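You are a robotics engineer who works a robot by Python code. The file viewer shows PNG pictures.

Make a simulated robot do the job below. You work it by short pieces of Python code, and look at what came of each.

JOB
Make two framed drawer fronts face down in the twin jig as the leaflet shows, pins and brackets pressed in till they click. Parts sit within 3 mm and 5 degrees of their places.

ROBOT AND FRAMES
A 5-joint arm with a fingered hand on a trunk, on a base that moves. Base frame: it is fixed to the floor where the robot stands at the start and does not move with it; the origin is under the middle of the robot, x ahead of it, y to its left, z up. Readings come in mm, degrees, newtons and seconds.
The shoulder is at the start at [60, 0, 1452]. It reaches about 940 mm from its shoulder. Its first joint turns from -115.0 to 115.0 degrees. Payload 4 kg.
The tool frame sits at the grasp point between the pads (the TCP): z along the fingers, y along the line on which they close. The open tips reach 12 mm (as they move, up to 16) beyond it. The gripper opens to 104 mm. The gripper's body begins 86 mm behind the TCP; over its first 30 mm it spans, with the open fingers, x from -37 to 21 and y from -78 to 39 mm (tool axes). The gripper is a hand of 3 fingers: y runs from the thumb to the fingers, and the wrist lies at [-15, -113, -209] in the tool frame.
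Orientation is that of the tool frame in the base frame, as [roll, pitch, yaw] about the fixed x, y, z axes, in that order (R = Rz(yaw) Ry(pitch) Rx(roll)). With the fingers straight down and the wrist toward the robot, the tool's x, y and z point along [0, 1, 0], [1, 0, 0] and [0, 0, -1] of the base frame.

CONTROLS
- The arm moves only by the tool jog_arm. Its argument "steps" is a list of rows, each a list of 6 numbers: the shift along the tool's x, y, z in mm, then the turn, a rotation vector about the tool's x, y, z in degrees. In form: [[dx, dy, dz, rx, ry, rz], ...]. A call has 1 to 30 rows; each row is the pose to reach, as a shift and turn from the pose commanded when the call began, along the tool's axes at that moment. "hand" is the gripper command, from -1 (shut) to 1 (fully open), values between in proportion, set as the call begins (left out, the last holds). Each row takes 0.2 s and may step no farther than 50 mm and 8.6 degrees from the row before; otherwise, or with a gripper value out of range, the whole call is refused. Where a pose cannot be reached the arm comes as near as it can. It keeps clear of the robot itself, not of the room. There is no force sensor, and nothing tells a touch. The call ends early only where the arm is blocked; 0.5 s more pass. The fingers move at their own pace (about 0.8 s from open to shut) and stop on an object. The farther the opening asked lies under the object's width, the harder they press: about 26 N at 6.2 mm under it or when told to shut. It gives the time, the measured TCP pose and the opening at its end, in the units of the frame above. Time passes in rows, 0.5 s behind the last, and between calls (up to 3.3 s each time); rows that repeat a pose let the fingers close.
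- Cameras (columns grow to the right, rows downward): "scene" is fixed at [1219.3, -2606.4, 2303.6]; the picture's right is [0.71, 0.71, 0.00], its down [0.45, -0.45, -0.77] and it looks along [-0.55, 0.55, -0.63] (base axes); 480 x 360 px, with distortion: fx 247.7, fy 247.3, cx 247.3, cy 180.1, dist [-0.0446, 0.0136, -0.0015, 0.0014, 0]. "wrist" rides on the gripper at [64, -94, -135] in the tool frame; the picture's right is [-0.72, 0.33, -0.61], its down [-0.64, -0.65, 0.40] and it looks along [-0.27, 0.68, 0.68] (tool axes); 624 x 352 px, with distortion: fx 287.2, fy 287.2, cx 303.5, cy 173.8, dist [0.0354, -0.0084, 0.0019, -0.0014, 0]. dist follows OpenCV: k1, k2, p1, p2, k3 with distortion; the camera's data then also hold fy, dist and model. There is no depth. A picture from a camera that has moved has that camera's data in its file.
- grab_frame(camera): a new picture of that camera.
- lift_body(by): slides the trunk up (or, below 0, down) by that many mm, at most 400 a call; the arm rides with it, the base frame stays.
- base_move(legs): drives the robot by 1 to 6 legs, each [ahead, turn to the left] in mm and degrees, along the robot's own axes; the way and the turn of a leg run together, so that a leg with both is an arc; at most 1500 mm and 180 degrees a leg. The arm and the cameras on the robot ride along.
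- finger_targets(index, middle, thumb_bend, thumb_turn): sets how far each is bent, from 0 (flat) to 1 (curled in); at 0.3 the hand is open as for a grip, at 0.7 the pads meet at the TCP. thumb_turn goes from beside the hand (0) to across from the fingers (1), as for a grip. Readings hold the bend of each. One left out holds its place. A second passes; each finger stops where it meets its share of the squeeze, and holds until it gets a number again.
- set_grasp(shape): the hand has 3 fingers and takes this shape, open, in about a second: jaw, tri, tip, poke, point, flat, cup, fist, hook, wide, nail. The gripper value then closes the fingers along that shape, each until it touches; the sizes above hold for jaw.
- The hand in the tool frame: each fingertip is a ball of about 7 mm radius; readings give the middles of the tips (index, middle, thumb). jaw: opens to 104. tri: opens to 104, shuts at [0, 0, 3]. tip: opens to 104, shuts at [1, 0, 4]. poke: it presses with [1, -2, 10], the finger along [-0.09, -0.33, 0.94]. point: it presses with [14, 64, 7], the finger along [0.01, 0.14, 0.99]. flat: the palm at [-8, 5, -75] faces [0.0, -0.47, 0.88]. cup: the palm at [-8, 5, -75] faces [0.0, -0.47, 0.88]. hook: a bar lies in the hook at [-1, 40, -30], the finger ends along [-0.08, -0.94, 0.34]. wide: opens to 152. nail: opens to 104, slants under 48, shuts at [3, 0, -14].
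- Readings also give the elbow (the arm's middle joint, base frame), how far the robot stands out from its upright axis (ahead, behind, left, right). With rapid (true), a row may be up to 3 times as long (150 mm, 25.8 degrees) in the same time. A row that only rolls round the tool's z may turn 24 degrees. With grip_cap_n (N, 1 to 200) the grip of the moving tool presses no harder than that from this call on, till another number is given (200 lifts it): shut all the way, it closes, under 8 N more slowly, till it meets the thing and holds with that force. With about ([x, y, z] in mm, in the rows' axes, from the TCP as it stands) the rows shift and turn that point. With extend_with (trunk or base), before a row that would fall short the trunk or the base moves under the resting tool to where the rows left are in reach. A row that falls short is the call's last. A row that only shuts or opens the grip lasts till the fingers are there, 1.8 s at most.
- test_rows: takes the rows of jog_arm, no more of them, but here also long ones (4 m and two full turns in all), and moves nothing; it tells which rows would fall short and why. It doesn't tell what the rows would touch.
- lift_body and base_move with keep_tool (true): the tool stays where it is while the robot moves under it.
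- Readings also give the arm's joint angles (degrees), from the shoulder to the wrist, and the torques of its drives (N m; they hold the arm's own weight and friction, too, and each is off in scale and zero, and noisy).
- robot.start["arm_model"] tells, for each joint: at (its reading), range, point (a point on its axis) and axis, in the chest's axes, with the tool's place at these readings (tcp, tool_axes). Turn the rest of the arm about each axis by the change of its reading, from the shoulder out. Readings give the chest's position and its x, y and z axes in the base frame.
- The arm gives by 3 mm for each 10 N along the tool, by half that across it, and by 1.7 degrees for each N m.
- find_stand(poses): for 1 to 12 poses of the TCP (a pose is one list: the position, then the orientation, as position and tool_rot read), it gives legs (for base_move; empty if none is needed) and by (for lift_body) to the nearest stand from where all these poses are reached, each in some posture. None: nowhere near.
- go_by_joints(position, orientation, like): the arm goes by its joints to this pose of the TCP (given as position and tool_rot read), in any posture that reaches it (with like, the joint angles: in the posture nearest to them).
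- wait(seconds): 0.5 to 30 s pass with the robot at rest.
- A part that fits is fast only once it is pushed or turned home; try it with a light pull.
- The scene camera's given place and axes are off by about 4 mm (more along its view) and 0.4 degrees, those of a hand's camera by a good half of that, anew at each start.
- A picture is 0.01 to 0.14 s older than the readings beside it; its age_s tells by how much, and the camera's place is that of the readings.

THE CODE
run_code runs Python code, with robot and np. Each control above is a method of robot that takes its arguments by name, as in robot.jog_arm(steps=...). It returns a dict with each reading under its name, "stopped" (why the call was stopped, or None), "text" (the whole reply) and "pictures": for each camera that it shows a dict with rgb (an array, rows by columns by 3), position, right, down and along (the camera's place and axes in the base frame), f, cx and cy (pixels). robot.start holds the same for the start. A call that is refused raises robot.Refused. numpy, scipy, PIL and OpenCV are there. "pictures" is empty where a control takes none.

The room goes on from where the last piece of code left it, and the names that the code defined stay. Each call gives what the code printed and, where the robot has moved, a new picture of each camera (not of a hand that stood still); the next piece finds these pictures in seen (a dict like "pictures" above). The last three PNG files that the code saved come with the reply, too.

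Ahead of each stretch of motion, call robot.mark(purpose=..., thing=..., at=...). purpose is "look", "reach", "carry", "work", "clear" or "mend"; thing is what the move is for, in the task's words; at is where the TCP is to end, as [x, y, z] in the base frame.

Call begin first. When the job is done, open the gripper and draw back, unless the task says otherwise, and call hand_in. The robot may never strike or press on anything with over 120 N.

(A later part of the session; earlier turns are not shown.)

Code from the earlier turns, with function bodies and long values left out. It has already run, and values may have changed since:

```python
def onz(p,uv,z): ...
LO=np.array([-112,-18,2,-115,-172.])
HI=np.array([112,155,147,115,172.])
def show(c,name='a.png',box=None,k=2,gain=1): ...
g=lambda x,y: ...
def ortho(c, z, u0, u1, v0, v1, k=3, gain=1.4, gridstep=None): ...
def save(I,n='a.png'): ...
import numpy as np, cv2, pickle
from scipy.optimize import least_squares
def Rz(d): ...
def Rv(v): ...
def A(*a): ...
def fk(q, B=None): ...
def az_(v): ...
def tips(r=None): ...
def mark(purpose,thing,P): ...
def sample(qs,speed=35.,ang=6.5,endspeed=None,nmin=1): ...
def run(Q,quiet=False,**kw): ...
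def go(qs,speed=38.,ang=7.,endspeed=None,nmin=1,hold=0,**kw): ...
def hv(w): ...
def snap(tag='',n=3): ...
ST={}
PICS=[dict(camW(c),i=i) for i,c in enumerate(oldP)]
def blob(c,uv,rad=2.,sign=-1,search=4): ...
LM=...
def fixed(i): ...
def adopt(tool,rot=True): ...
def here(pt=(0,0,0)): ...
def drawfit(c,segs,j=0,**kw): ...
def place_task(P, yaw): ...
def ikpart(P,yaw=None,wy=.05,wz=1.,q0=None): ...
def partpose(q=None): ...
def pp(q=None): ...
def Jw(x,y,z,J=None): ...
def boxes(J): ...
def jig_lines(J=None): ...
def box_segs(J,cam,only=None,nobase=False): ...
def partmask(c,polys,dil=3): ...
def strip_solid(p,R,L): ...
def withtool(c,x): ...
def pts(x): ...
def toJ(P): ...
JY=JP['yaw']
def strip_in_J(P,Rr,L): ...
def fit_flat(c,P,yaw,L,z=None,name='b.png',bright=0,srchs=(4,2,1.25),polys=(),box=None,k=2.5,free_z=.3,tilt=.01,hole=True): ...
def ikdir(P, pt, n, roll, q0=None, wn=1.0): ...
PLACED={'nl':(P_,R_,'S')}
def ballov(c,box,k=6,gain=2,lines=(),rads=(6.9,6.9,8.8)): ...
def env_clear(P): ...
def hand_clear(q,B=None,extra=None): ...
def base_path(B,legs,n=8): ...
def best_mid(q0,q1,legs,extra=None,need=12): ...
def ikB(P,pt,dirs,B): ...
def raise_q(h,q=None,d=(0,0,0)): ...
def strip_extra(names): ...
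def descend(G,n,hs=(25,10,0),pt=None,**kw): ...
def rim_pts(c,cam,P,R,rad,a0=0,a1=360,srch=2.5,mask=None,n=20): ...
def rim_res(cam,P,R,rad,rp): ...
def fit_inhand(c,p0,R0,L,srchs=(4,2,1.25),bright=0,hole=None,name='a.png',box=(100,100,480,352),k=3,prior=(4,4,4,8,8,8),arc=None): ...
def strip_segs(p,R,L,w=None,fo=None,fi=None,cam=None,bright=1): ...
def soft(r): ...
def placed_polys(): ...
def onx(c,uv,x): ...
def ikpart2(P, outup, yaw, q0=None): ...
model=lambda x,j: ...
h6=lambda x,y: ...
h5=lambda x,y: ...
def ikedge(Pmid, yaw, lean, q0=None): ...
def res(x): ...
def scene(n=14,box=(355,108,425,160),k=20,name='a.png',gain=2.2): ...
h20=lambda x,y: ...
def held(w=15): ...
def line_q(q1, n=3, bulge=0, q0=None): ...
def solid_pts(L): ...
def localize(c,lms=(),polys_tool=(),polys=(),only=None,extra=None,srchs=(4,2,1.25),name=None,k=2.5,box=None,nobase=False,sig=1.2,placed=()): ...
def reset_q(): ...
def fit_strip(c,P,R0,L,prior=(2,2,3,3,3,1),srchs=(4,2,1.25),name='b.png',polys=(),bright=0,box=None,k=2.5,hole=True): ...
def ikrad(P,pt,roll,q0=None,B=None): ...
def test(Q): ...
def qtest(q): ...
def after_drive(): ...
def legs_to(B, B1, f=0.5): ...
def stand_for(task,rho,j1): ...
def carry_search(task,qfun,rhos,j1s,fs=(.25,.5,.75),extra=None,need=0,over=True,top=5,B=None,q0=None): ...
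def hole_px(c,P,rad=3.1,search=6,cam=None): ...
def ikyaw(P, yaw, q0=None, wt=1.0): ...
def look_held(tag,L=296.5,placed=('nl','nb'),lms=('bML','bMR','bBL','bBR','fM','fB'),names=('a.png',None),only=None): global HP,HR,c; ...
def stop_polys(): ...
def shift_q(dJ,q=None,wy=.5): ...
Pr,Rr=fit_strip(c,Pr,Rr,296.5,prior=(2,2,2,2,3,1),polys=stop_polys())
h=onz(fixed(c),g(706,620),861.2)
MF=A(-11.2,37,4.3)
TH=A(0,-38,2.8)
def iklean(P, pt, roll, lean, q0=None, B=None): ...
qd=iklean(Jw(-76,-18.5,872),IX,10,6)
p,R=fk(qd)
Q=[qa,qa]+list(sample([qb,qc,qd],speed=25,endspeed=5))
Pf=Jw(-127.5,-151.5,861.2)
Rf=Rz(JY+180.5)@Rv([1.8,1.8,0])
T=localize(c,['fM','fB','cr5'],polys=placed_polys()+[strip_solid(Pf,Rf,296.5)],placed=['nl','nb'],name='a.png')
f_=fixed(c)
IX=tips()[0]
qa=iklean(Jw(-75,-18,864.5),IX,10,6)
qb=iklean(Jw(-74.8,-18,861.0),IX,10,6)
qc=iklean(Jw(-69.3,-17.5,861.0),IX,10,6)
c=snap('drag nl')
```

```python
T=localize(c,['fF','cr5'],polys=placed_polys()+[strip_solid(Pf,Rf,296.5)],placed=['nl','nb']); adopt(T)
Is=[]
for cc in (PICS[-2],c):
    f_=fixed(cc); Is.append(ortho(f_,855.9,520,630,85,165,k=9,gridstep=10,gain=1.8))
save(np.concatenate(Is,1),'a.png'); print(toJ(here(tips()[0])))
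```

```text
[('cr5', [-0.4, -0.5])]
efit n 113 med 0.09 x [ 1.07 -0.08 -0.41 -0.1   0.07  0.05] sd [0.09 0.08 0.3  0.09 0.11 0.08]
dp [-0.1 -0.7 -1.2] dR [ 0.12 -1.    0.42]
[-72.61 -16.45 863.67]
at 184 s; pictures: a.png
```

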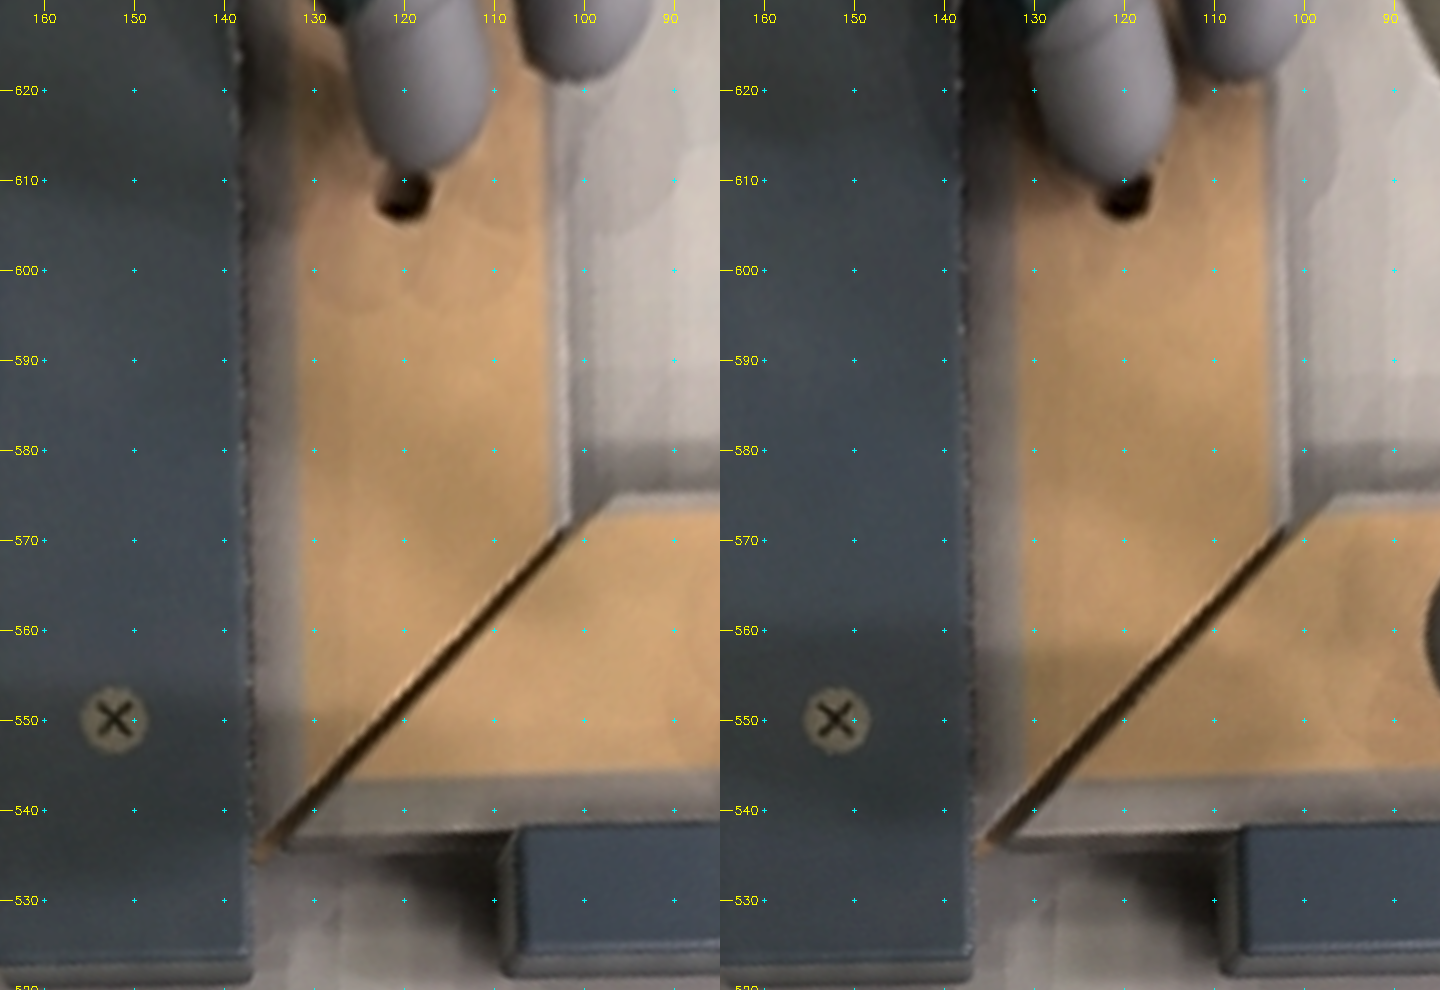

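```python
TH=A(0,-48,2.6); IX=A(6,47,4); MF=A(-11,47,4)
for roll,lean in ((-9,0),(-9,5),(-9,-5),(-12,0)):
    q=iklean(Jw(-157,-17.5,857.5),TH,roll,lean); p,R=fk(q); print([toJ(p+R@t).round(1) for t in (IX,MF)],az_(R[:,1])); qtest(q)
```

```text
[array([-69.6,  17.7, 871. ]), array([-64.3,   1.6, 871. ])] 19.42660532035734
[-101.12   51.51  132.27  -48.79    0.3 ] every row is in reach
[array([-74.3,  27.9, 870.5]), array([-67.3,  12.4, 871.9])] 26.322983745425713
[-102.44   51.42  132.28  -48.95   -6.6 ] every row is in reach
[array([-66.1,   7.1, 871.5]), array([-62.5,  -9.4, 870. ])] 12.564514491372059
[-99.84  51.9  132.55 -49.7    7.2 ] every row is in reach
[array([-70.4,  17.5, 875.9]), array([-65.1,   1.4, 875.9])] 19.450779327014793
[-101.13   52.49  133.46  -53.95    0.29] every row is in reach
at 184 s; pictures: scene, wrist
```

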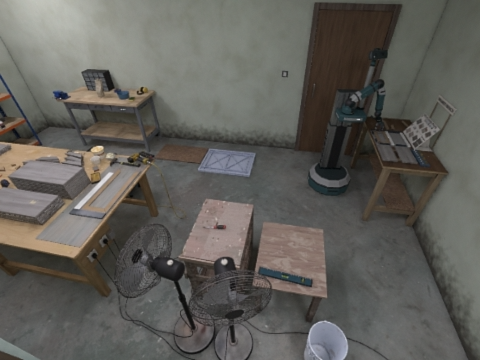

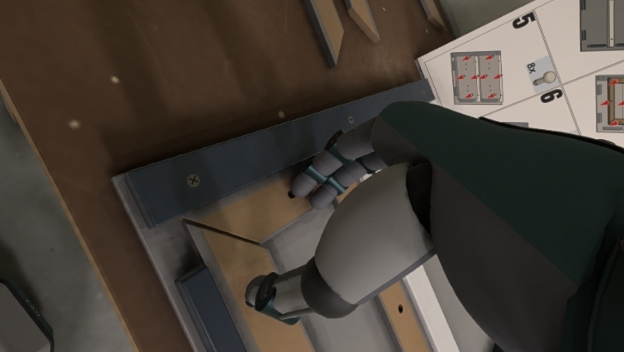

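```python
TH=A(0,-38.1,2.6); IX=A(5.5,36.9,3.8); MF=A(-12,36.3,4.5)
ST['dp']=A(0,-1.6,-2.6); ST['dR']=Rv([0,-.6,.3])
qa=raise_q(9); qb=iklean(Jw(-152,-28,876),TH,-4,0); qc=iklean(Jw(-160,-16,868),TH,-12,-3); qd=iklean(Jw(-160,-15.5,863),TH,-13,-3)
Q=sample([qa,qb,qc,qd],speed=20,endspeed=4); test(Q)
for q in Q: p,R=fk(q); print([toJ(p+R@t).round(1) for t in (TH,IX,MF)])
mark('mend','front long strip: push its left end to shove the short strip back',Jw(-113,-5,868))
run(Q); c=snap('thumb slot'); show(c,'a.png',k=2.5,gain=1.6)
T=localize(c,['fF','cr5'],polys=placed_polys()+[strip_solid(Pf,Rf,296.5)],placed=['nl','nb'],name='b.png'); adopt(T); print(tips(),toJ(here(tips()[2])))
```

```text
every row is in reach
fingertips at the last pose, as now bent (base frame): [[407.0, 450.0, 877.0], [422.0, 441.0, 877.0], [366.0, 393.0, 862.0]]
[array([-135.1,  -53. ,  884.6]), array([-70.9, -16.9, 869.8]), array([-63.8, -32.9, 871. ])]
[array([-148.2,  -47.9,  878.1]), array([-81.6, -14.6, 867.3]), array([-75.4, -31. , 868.1])]
[array([-151.1,  -38.6,  875.6]), array([-82.2,  -8.6, 871.6]), array([-77. , -25.4, 871.7])]
[array([-151.9,  -30.1,  875.8]), array([-81.8,  -2.8, 878.1]), array([-77.2, -19.7, 877.5])]
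[array([-154.3,  -24. ,  875.4]), array([-84. ,   1.7, 882.6]), array([-79.7, -15.3, 881.5])]
[array([-158.9,  -19.7,  872.7]), array([-88.7,   4.9, 883.2]), array([-84.5, -12.1, 881.8])]
[array([-160.5,  -17.2,  869.8]), array([-90.5,   7. , 883. ]), array([-86.4,  -9.9, 881.3])]
[array([-159.9,  -15.8,  867.3]), array([-90.2,   8.3, 882.4]), array([-86. ,  -8.6, 880.6])]
[array([-160. ,  -15.5,  863. ]), array([-90.6,   8.7, 879. ]), array([-86.3,  -8.2, 877.3])]
t 186.2 tcp [558.5 131.1 873.2] read-cmd [-0.2 -0.2 -0.9] [ 0.   0.2 -0.2] dq [-0.1  0.7 -0.2 -0.9 -0.2] w 60.4 cz 1233.2 tq [  0.03 -14.79  -2.08  -0.65   0.08]
[('fF', [-1.0, -0.7]), ('cr5', [0.1, -1.0])]
efit n 62 med 0.11 x [ 0.71 -0.35 -0.79 -0.1   0.03  0.06] sd [0.33 0.11 0.4  0.08 0.11 0.09]
dp [ 0.8 -1.7 -3.3] dR [-0.03 -0.44  0.17]
[[  5.9  38.3   3.9]
 [-12.3  36.3   4.6]
 [  0.  -38.1   2.6]] [-159.26  -15.54  862.45]
at 186 s; pictures: scene, wrist, a.png, b.png
```

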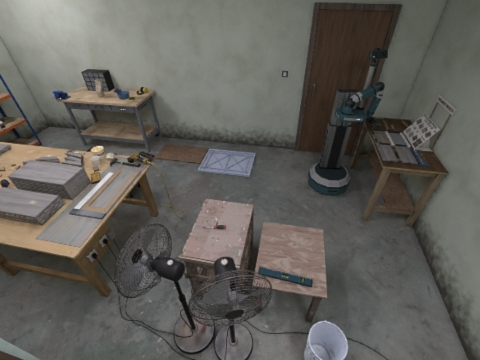

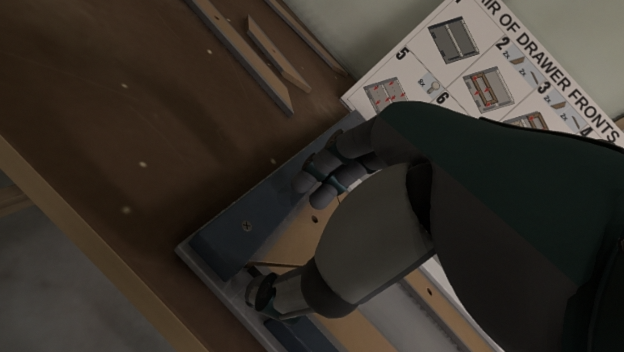

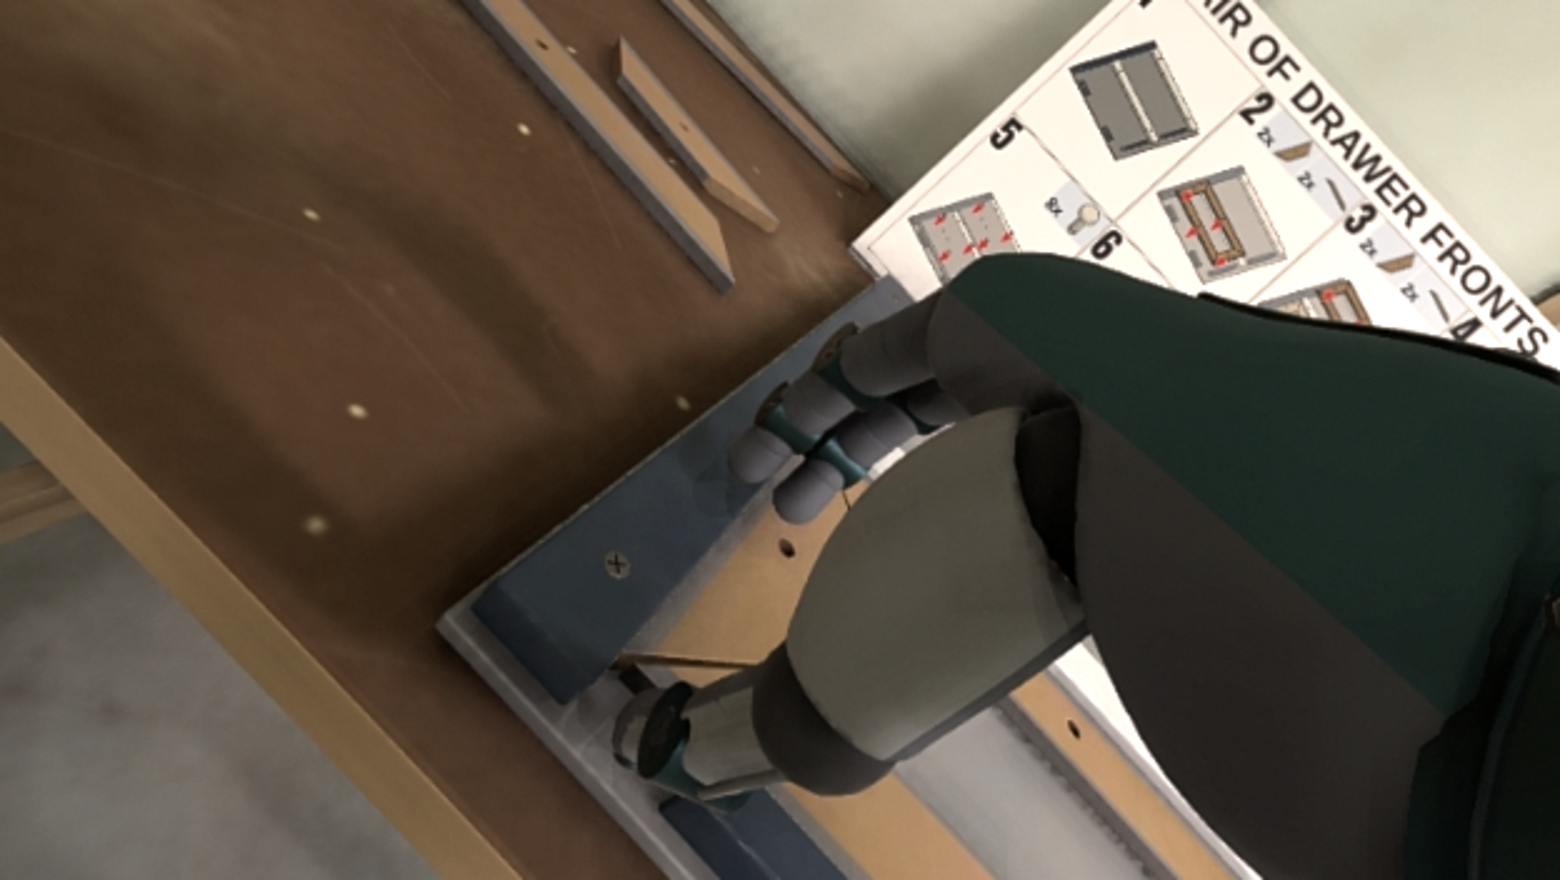

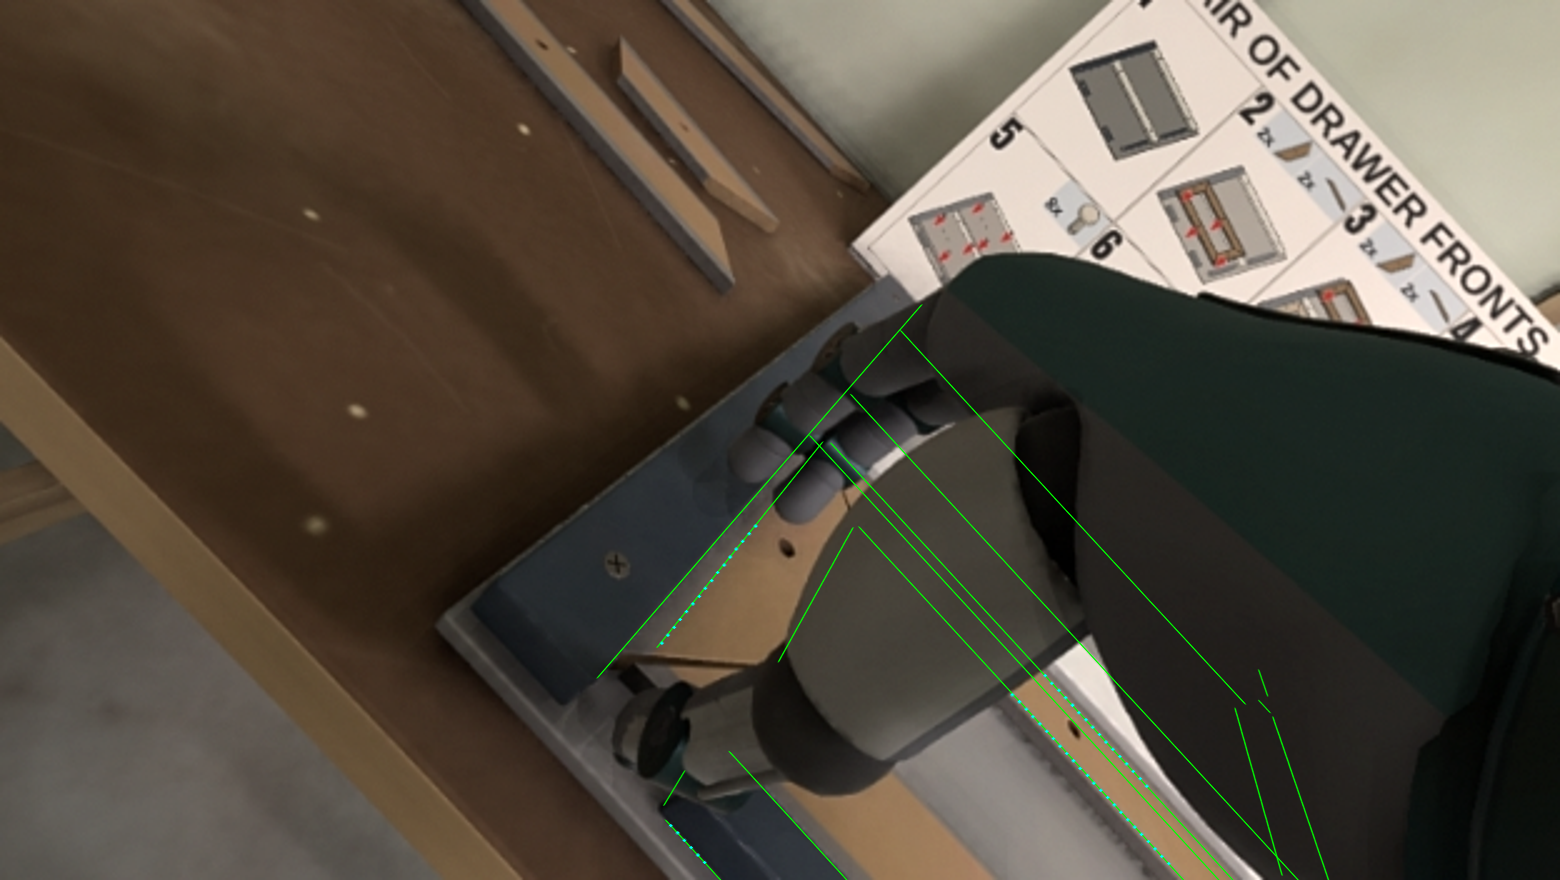

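```python
print('before',toJ(hole_px(c,Jw(-74.8,-18,855.9))))
qa=iklean(Jw(-158,-14,858.0),TH,-13,-3); qb=iklean(Jw(-150.2,-13.8,857.6),TH,-13,-3)
run([(ST['q']+qa)/2,qa,qa*.6+qb*.4,qa*.25+qb*.75,qb]); print(tips())
c=snap('thumb slot 2'); show(c,'a.png',box=(180,130,400,352),k=5,gain=1.8)
T=localize(c,['fF','cr5'],polys=placed_polys()+[strip_solid(Pf,Rf,296.5)],placed=['nl','nb']); adopt(T); print(toJ(here(tips()[2])))
print('after',toJ(hole_px(c,Jw(-74,-18,855.9))))
```

```text
before [-74.49 -18.41 855.9 ]
t 187.4 tcp [568.3 133.  867.6] read-cmd [-0.2  0.1 -1.1] [0.  0.3 0.1] dq [-0.1  0.7 -0.2 -0.7 -0.2] w 60.4 cz 1233.2 tq [  0.23 -15.37  -2.35  -0.58   0.08]
[[  5.9  38.3   3.9]
 [-12.3  36.3   4.6]
 [  0.  -38.1   2.6]]
[('fF', [0.3, -0.5]), ('cr5', [0.4, -0.9])]
efit n 58 med 0.11 x [ 0.17  0.   -0.61 -0.14 -0.    0.04] sd [0.4  0.09 0.42 0.08 0.1  0.09]
dp [ 0.5 -2.2 -3.4] dR [-0.14 -0.26  0.19]
[-150.53  -14.33  857.6 ]
after [-74.07 -18.38 855.9 ]
at 187 s; pictures: scene, wrist, a.png
```

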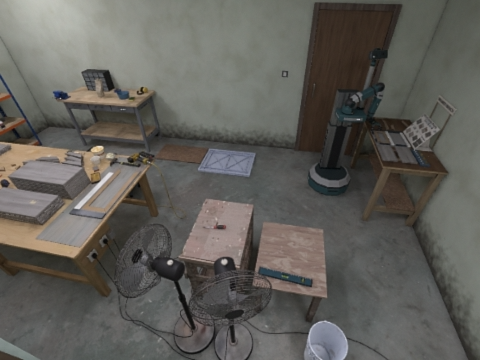

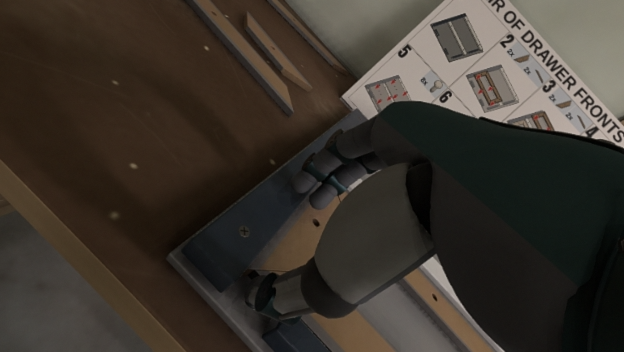

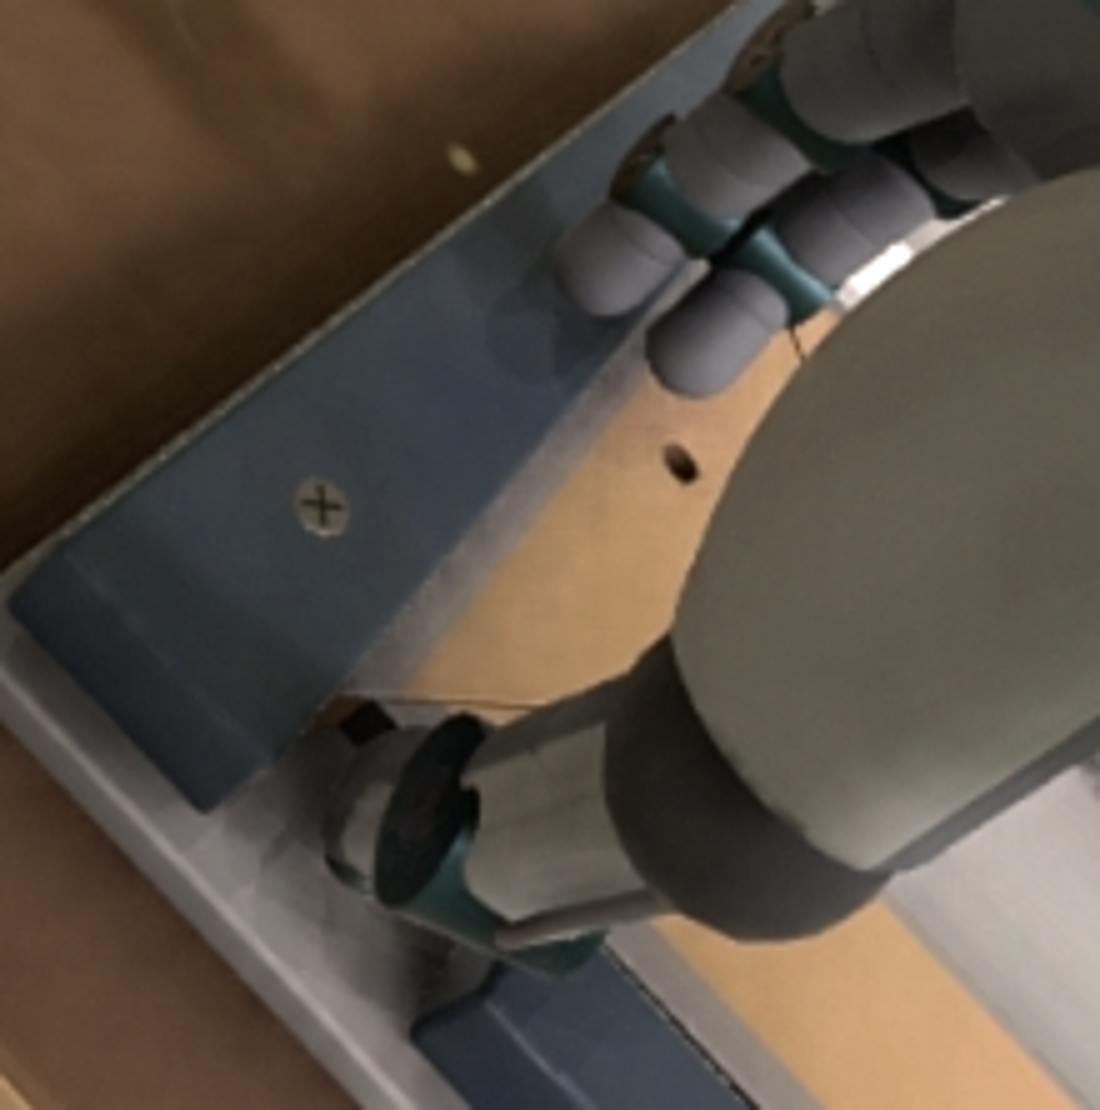

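```python
qb=iklean(Jw(-149.2,-14.1,857.6),TH,-13,-3)
run([qb]); print(tips())
c=snap('thumb slot 3'); show(c,'a.png',box=(180,130,400,352),k=5,gain=1.8)
T=localize(c,['fF','cr5'],polys=placed_polys()+[strip_solid(Pf,Rf,296.5)],placed=['nl','nb']); adopt(T); print(toJ(here(tips()[2])))
print('after',toJ(hole_px(c,Jw(-74,-18,855.9))))
```

```text
t 187.9 tcp [568.9 133.5 868.9] read-cmd [-0.7  0.9  0.2] [-0.  -0.2  0.1] dq [-0.1  0.8 -0.2 -1.  -0.4] w 60.4 cz 1233.2 tq [ -0.07 -14.79  -2.43  -0.77   0.07]
[[  5.9  38.3   3.9]
 [-12.3  36.3   4.6]
 [  0.  -38.1   2.6]]
[('fF', [0.4, -1.4]), ('cr5', [0.7, -1.4])]
efit n 58 med 0.09 x [ 0.47 -0.24 -1.49 -0.11  0.03  0.06] sd [0.45 0.1  0.44 0.08 0.11 0.09]
dp [ 0.7 -2.1 -3.9] dR [-0.19 -0.57  0.3 ]
[-148.94  -14.13  856.94]
after [-72.9  -18.36 855.9 ]
at 188 s; pictures: scene, wrist, a.png
```

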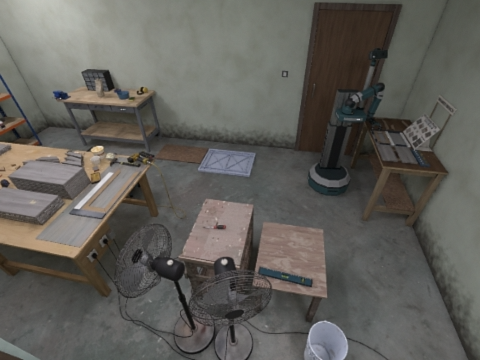

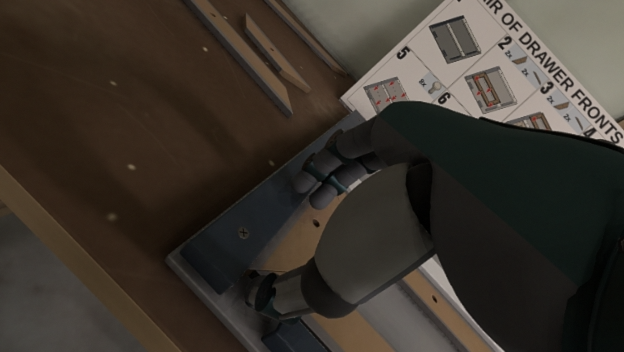

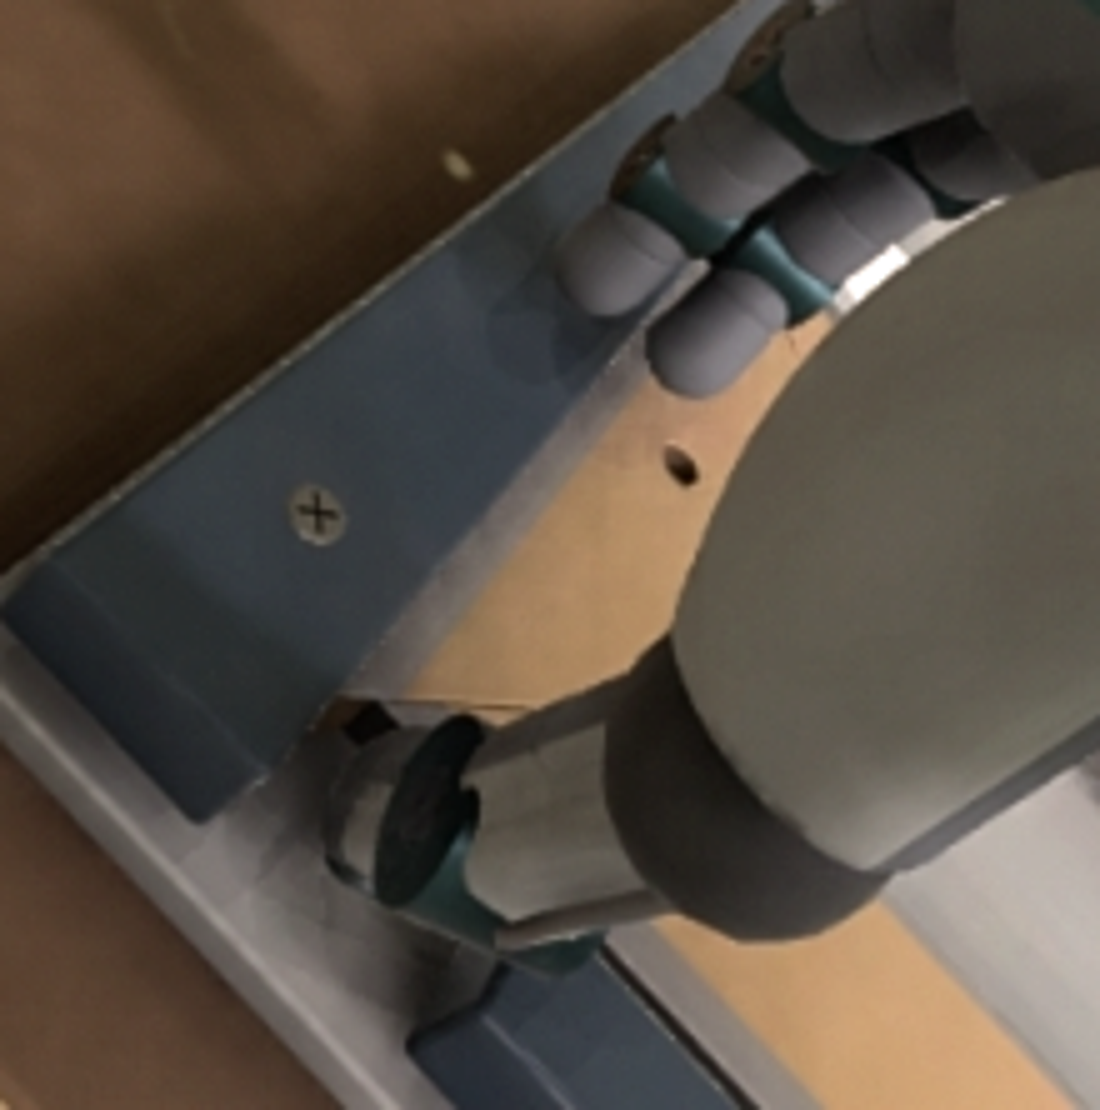

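```python
PLACED['nl']=(Jw(-73.1,-18.1,855.9),)+PLACED['nl'][1:]; ZS=855.9
for k,P in dict(nb=(-18.3,-148.3),nr=(-73.3,-279.2)).items(): PLACED[k]=(Jw(*P,ZS),)+PLACED[k][1:]
FM=(tips()[0]+tips()[1])/2
qa=iklean(Jw(-157,-15,861),TH,-13,-3); qb=iklean(Jw(-160,-24,877),TH,-9,-2); qc=iklean(Jw(-90,-120,881),FM,7,0); qd=iklean(Jw(-93,-151,872),FM,11,0); qe=iklean(Jw(-95,-153,863),FM,11,0)
Q=sample([qa,qb,qc,qd,qe],speed=25,endspeed=5); test(Q)
for q in Q: p,R=fk(q); print([toJ(p+R@t).round(1) for t in (TH,IX,MF)])
mark('work','front long strip: slide it to the stops',Jw(-142,-148,872))
run(Q); c=snap('inside front'); print(tips())
Pf=Jw(-125,-152,861.2); Rf=Rz(JY+179.5)@Rv([1.8,1.8,0])
T=localize(c,['bML','fF','bMR'],polys=placed_polys()+[strip_solid(Pf,Rf,296.5)],placed=['nl','nb'],name='a.png'); adopt(T)
Pf,Rf=fit_strip(c,Pf,Rf,296.5,prior=(3,2,.5,.3,1,1),polys=stop_polys(),srchs=(5,2,1.25)); print(toJ(here(FM)))
```

```text
every row is in reach
fingertips at the last pose, as now bent (base frame): [[493.0, 326.0, 863.0], [502.0, 310.0, 863.0], [434.0, 279.0, 879.0]]
[array([-157.1,  -15.5,  863.9]), array([-87.7,   8.6, 879.7]), array([-83.4,  -8.4, 878. ])]
[array([-161.5,  -28.7,  878.4]), array([-90.7,  -4.8, 887.1]), array([-86.8, -21.8, 885.8])]
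[array([-163. ,  -50.7,  884.4]), array([-90.9, -29.4, 887. ]), array([-87.7, -46.6, 886. ])]
[array([-161.6,  -72.6,  889.1]), array([-88.7, -54.5, 887.5]), array([-86.3, -71.8, 886.7])]
[array([-161. ,  -94.4,  891.8]), array([-87.4, -80. , 886.6]), array([-85.9, -97.4, 885.9])]
[array([-163. , -114.3,  892.3]), array([ -89.1, -103.5,  883.4]), array([ -88.5, -121. ,  882.7])]
[array([-166.2, -128.3,  891.1]), array([ -92.4, -120.3,  879.1]), array([ -92.5, -137.8,  878.5])]
[array([-167. , -138.5,  890.1]), array([ -93.4, -132.6,  875.9]), array([ -94. , -150.1,  875.4])]
[array([-166.8, -145.7,  888.5]), array([ -93.3, -141.2,  873.1]), array([ -94.3, -158.7,  872.6])]
[array([-167.5, -147.9,  883.7]), array([ -94. , -143.9,  868.1]), array([ -95.1, -161.3,  867.5])]
[array([-168.6, -148.3,  879. ]), array([ -95.1, -144.3,  863.5]), array([ -96.2, -161.8,  862.9])]
t 190.5 tcp [554.1  -9.8 872.8] read-cmd [-1.4  1.8 -1.5] [ 0.2  0.2 -0.4] dq [-0.1  0.7  0.1 -1.1  0.2] w 60.4 cz 1233.2 tq [  0.34 -15.11  -3.67  -0.32  -0.02]
[[  5.9  38.3   3.9]
 [-12.3  36.3   4.6]
 [  0.  -38.1   2.6]]
[]
efit n 278 med 0.1 x [ 1.01 -0.47 -0.43 -0.12 -0.18  0.03] sd [0.09 0.11 0.15 0.05 0.04 0.05]
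dp [ 1.  -1.3 -4.1] dR [-0.09 -0.69 -0.09]
efit n 361 med 0.11 x [-0.83 -0.11 -0.53  0.06  0.23 -0.47] sd [0.07 0.12 0.15 0.09 0.29 0.04]
hole J [-125.84 -152.09  860.67] yaw J 179.06 tilt (x up, y up) [-2.   1.8]
corners in jig frame [[-146.5, -299.9, 864.8], [-109.7, -264.4, 864.9], [-105.8, -40.4, 857.7], [-141.3, -3.6, 855.3]]
[ -94.66 -152.43  862.8 ]
at 190 s; pictures: scene, wrist, a.png, b.png
```

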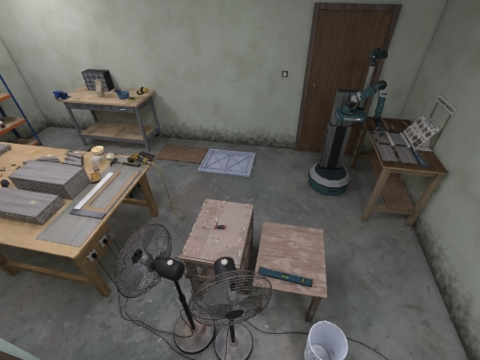

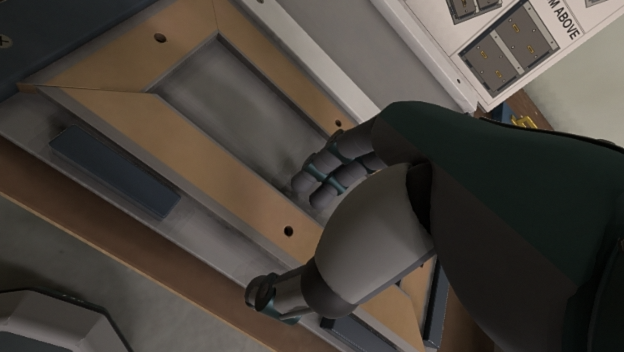

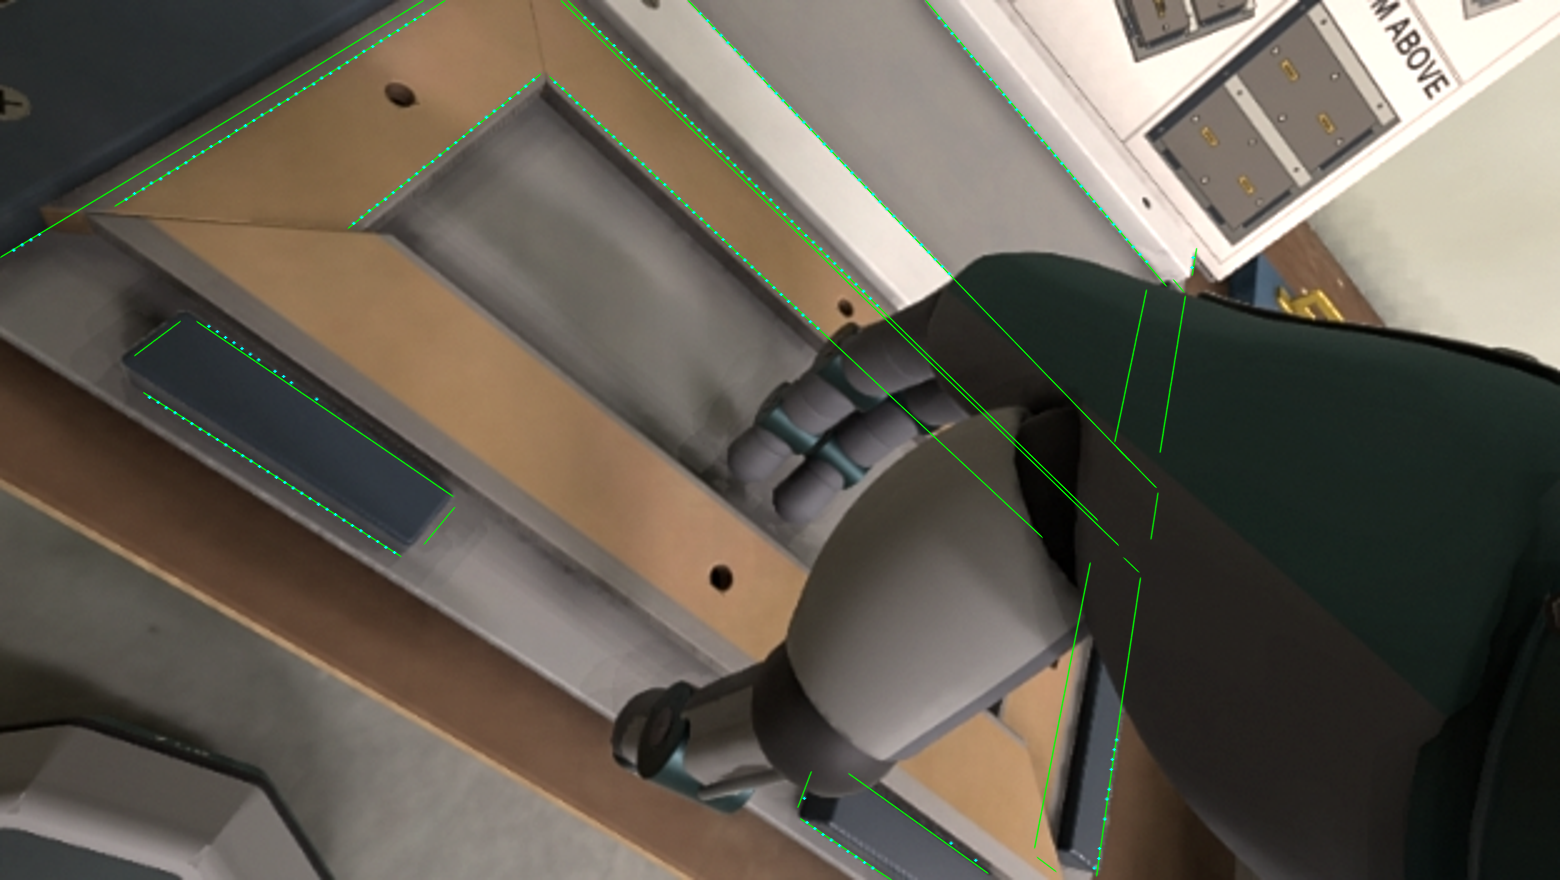

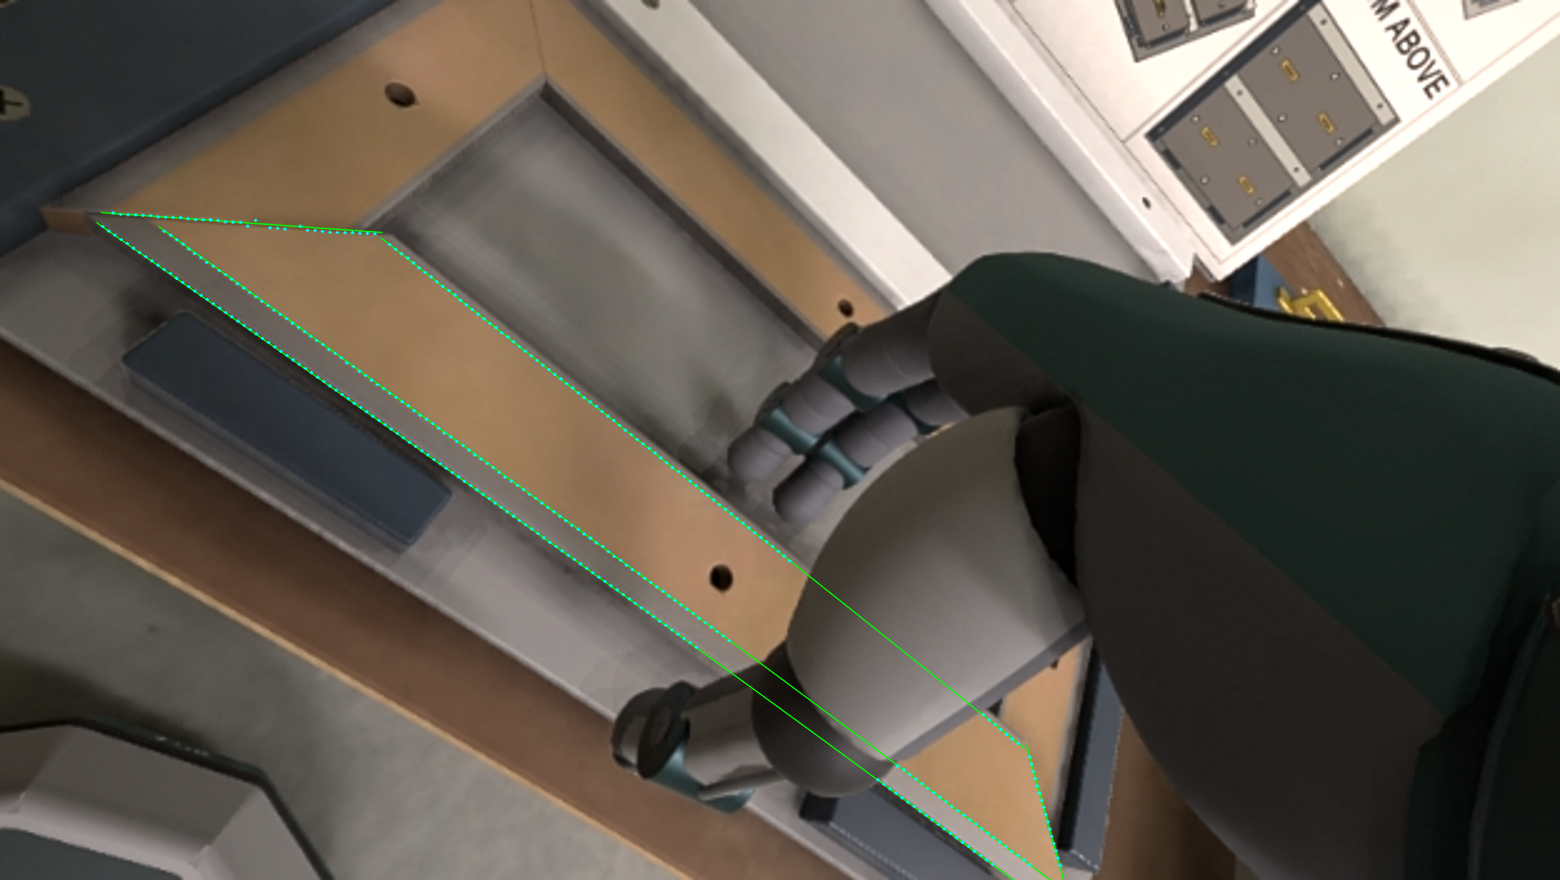

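```python
qs=[iklean(Jw(*P),FM,11,0) for P in [(-100.5,-152.5,861.2),(-103.3,-149.8,861),(-105.8,-147.3,861)]]
go(qs,speed=4,endspeed=2); c=snap('front pushed'); print(tips())
T=localize(c,['bML','bMR'],polys=placed_polys()+[strip_solid(Jw(-128,-150,861),Rf,296.5)],placed=['nl','nb']); adopt(T)
Pf,Rf=fit_strip(c,Jw(-128.5,-150.5,860.7),Rz(JY+180)@Rv([1.8,1.8,0]),296.5,prior=(3,2,3,2,2,1),polys=stop_polys(),srchs=(5,2,1.25)); print(toJ(here(FM)))
```

```text
t 191.9 tcp [543.4  -6.4 871.9] read-cmd [-1.1  0.1 -0.4] [0.1 0.  0.1] dq [ 0.   0.7  0.  -1.4 -0. ] w 60.9 cz 1233.2 tq [ -0.12 -14.04  -2.52   0.17   0.08]
[[  5.9  38.3   3.9]
 [-10.7  37.8   4. ]
 [  0.  -38.1   2.6]]
[]
efit n 253 med 0.08 x [ 1.42 -0.06 -0.88 -0.09 -0.09  0.03] sd [0.08 0.11 0.18 0.06 0.05 0.04]
dp [ 1.4 -2.1 -4.1] dR [-0.1  -0.88 -0.02]
efit n 280 med 0.09 x [ 0.12 -0.97 -0.24  0.03  0.52 -0.03] sd [0.08 0.11 0.14 0.1  0.3  0.05]
hole J [-128.4  -151.47  860.46] yaw J -179.99 tilt (x up, y up) [-2.3  1.8]
corners in jig frame [[-146.6, -299.6, 864.5], [-110.4, -263.5, 864.8], [-110.2, -39.5, 857.6], [-146.3, -3.3, 855.0]]
[-105.36 -147.99  861.16]
at 192 s; pictures: scene, wrist, b.png
```

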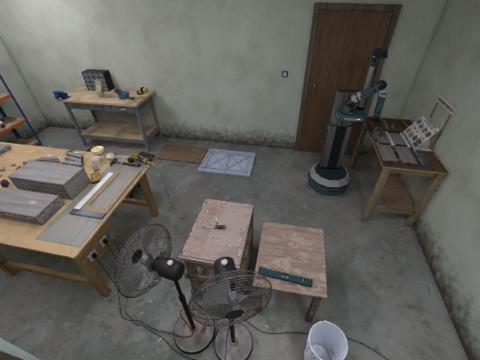

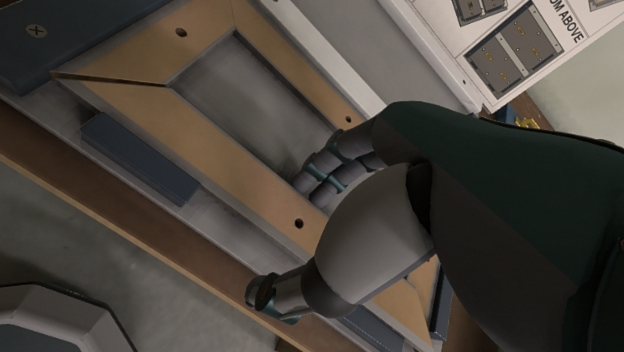

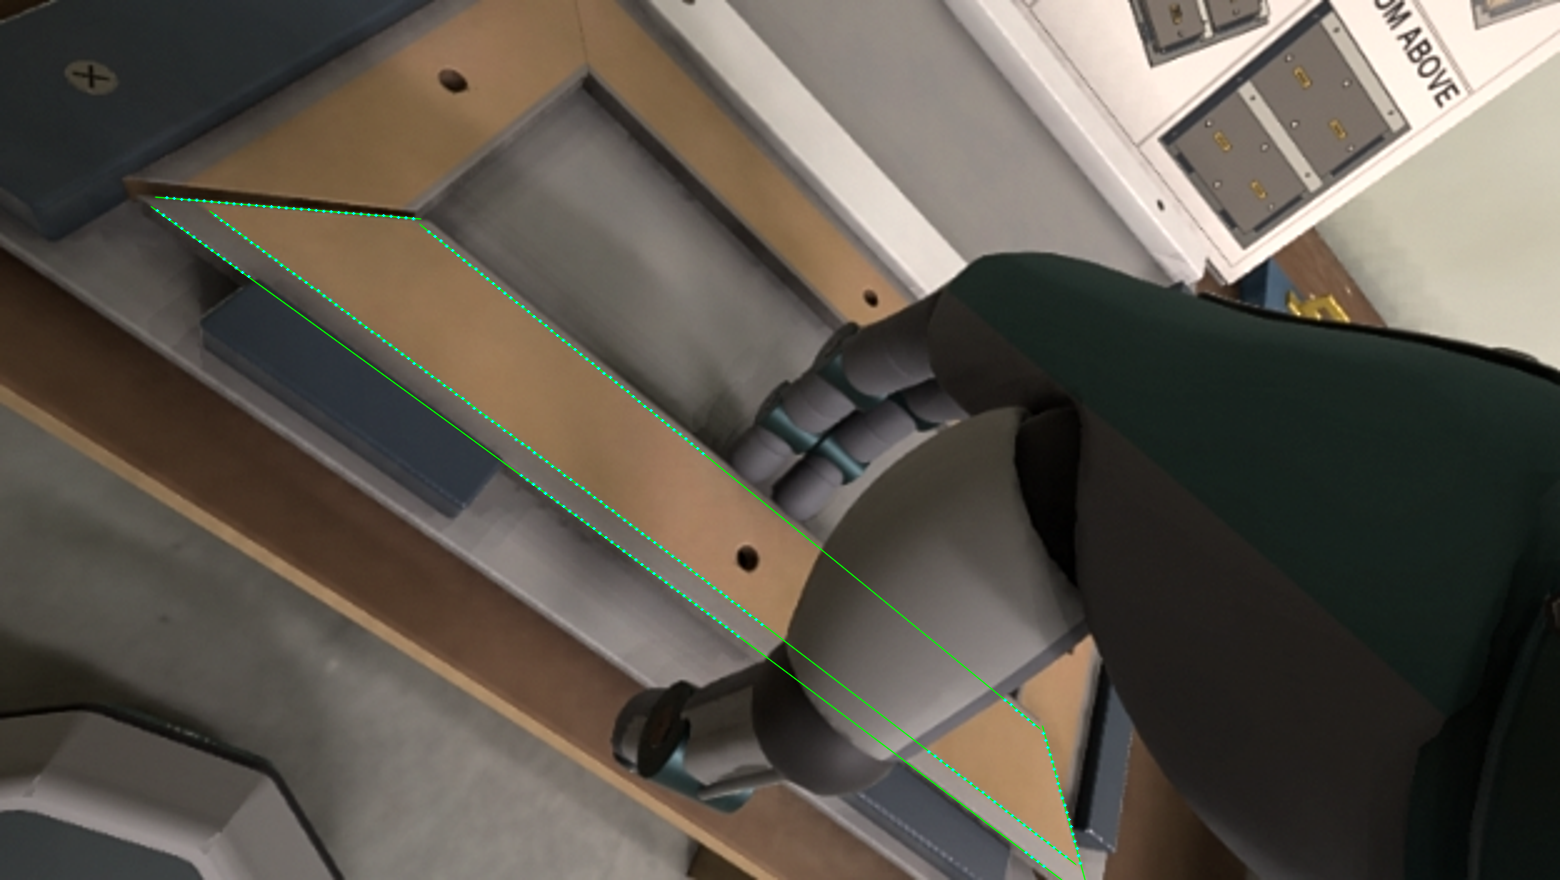

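```python
IX=tips()[0]
W=[(-98,-143,863,11,0),(-96,-190,870,10,2),(-98,-250,871,9,4),(-103,-273,868.5,9,5),(-107.5,-275,866.3,9,5)]
qs=[iklean(Jw(*w[:3]),IX,w[3],w[4]) for w in W]
Q=sample(qs,speed=22,endspeed=4); test(Q)
for q in Q: p,R=fk(q); print([toJ(p+R@t).round(1) for t in (TH,IX,MF)])
mark('work','front long strip: slide it between the mitres',Jw(-146,-266,875))
run(Q); c=snap('front right mitre'); print(tips())
T=localize(c,['bML','bMR','bBR'],polys=placed_polys()+[strip_solid(Pf,Rf,296.5)],placed=['nr','nb'],name='a.png'); adopt(T)
Pf2,Rf2=fit_strip(c,Pf,Rf,296.5,prior=(1,2,.3,.2,.5,.3),polys=stop_polys(),srchs=(4,2,1.25)); print(toJ(here(IX)))
```

```text
every row is in reach
fingertips at the last pose, as now bent (base frame): [[556.0, 210.0, 866.0], [564.0, 195.0, 868.0], [492.0, 172.0, 880.0]]
[array([-172.2, -150.5,  879.6]), array([ -97.2, -146.7,  863.9]), array([ -99.8, -164.5,  863.7])]
[array([-170.6, -168.9,  882.9]), array([ -95.5, -166.4,  867.8]), array([ -98.3, -184.2,  867.8])]
[array([-171. , -188.5,  884.7]), array([ -95.8, -187.1,  869.9]), array([ -98.9, -204.9,  870.3])]
[array([-171.8, -207.8,  884.8]), array([ -96.6, -208.3,  870.3]), array([-100. , -226. ,  870.8])]
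[array([-172. , -226.6,  884.8]), array([ -96.7, -229.2,  870.8]), array([-100.6, -246.8,  871.5])]
[array([-172.8, -241.2,  884.7]), array([ -97.5, -245.2,  871. ]), array([-101.7, -262.7,  871.9])]
[array([-174.2, -251.9,  884.4]), array([ -98.9, -256.7,  870.8]), array([-103.3, -274.1,  871.8])]
[array([-175.8, -259.5,  883.7]), array([-100.6, -264.8,  870. ]), array([-105. , -282.2,  871.2])]
[array([-177.3, -264.8,  882.8]), array([-102.1, -270.6,  869.1]), array([-106.7, -288. ,  870.4])]
[array([-179.4, -267.8,  881.6]), array([-104.2, -274.1,  867.8]), array([-108.9, -291.4,  869.1])]
[array([-182.6, -268.4,  880. ]), array([-107.5, -275. ,  866.3]), array([-112.2, -292.3,  867.6])]
t 194.6 tcp [ 541.  -135.1  876.8] read-cmd [-2.6  2.1  0.2] [-0.3  0.3  0.4] dq [-0.2  0.7  0.2 -1.5 -0.2] w 59.7 cz 1233.2 tq [ -0.04 -15.14  -3.35  -0.4    0.05]
[[  5.8  36.6   4.4]
 [-11.2  36.9   3.7]
 [  0.  -38.1   2.6]]
[('bMR', [-1.8, -0.1])]
efit n 195 med 0.1 x [ 1.55 -1.4  -0.3  -0.05 -0.05 -0.08] sd [0.11 0.22 0.31 0.09 0.08 0.06]
dp [ 1.1 -1.9 -3.8] dR [-0.35 -0.73  0.25]
efit n 315 med 0.08 x [ 0.23 -0.47 -0.14 -0.04  0.23 -0.02] sd [0.1  0.09 0.21 0.14 0.23 0.06]
hole J [-128.18 -151.94  860.32] yaw J 179.99 tilt (x up, y up) [-2.5  1.8]
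corners in jig frame [[-146.5, -300.1, 864.1], [-110.3, -263.9, 864.6], [-109.9, -39.9, 857.6], [-146.0, -3.8, 854.9]]
[-107.83 -274.68  866.48]
at 195 s; pictures: scene, wrist, a.png, b.png
```

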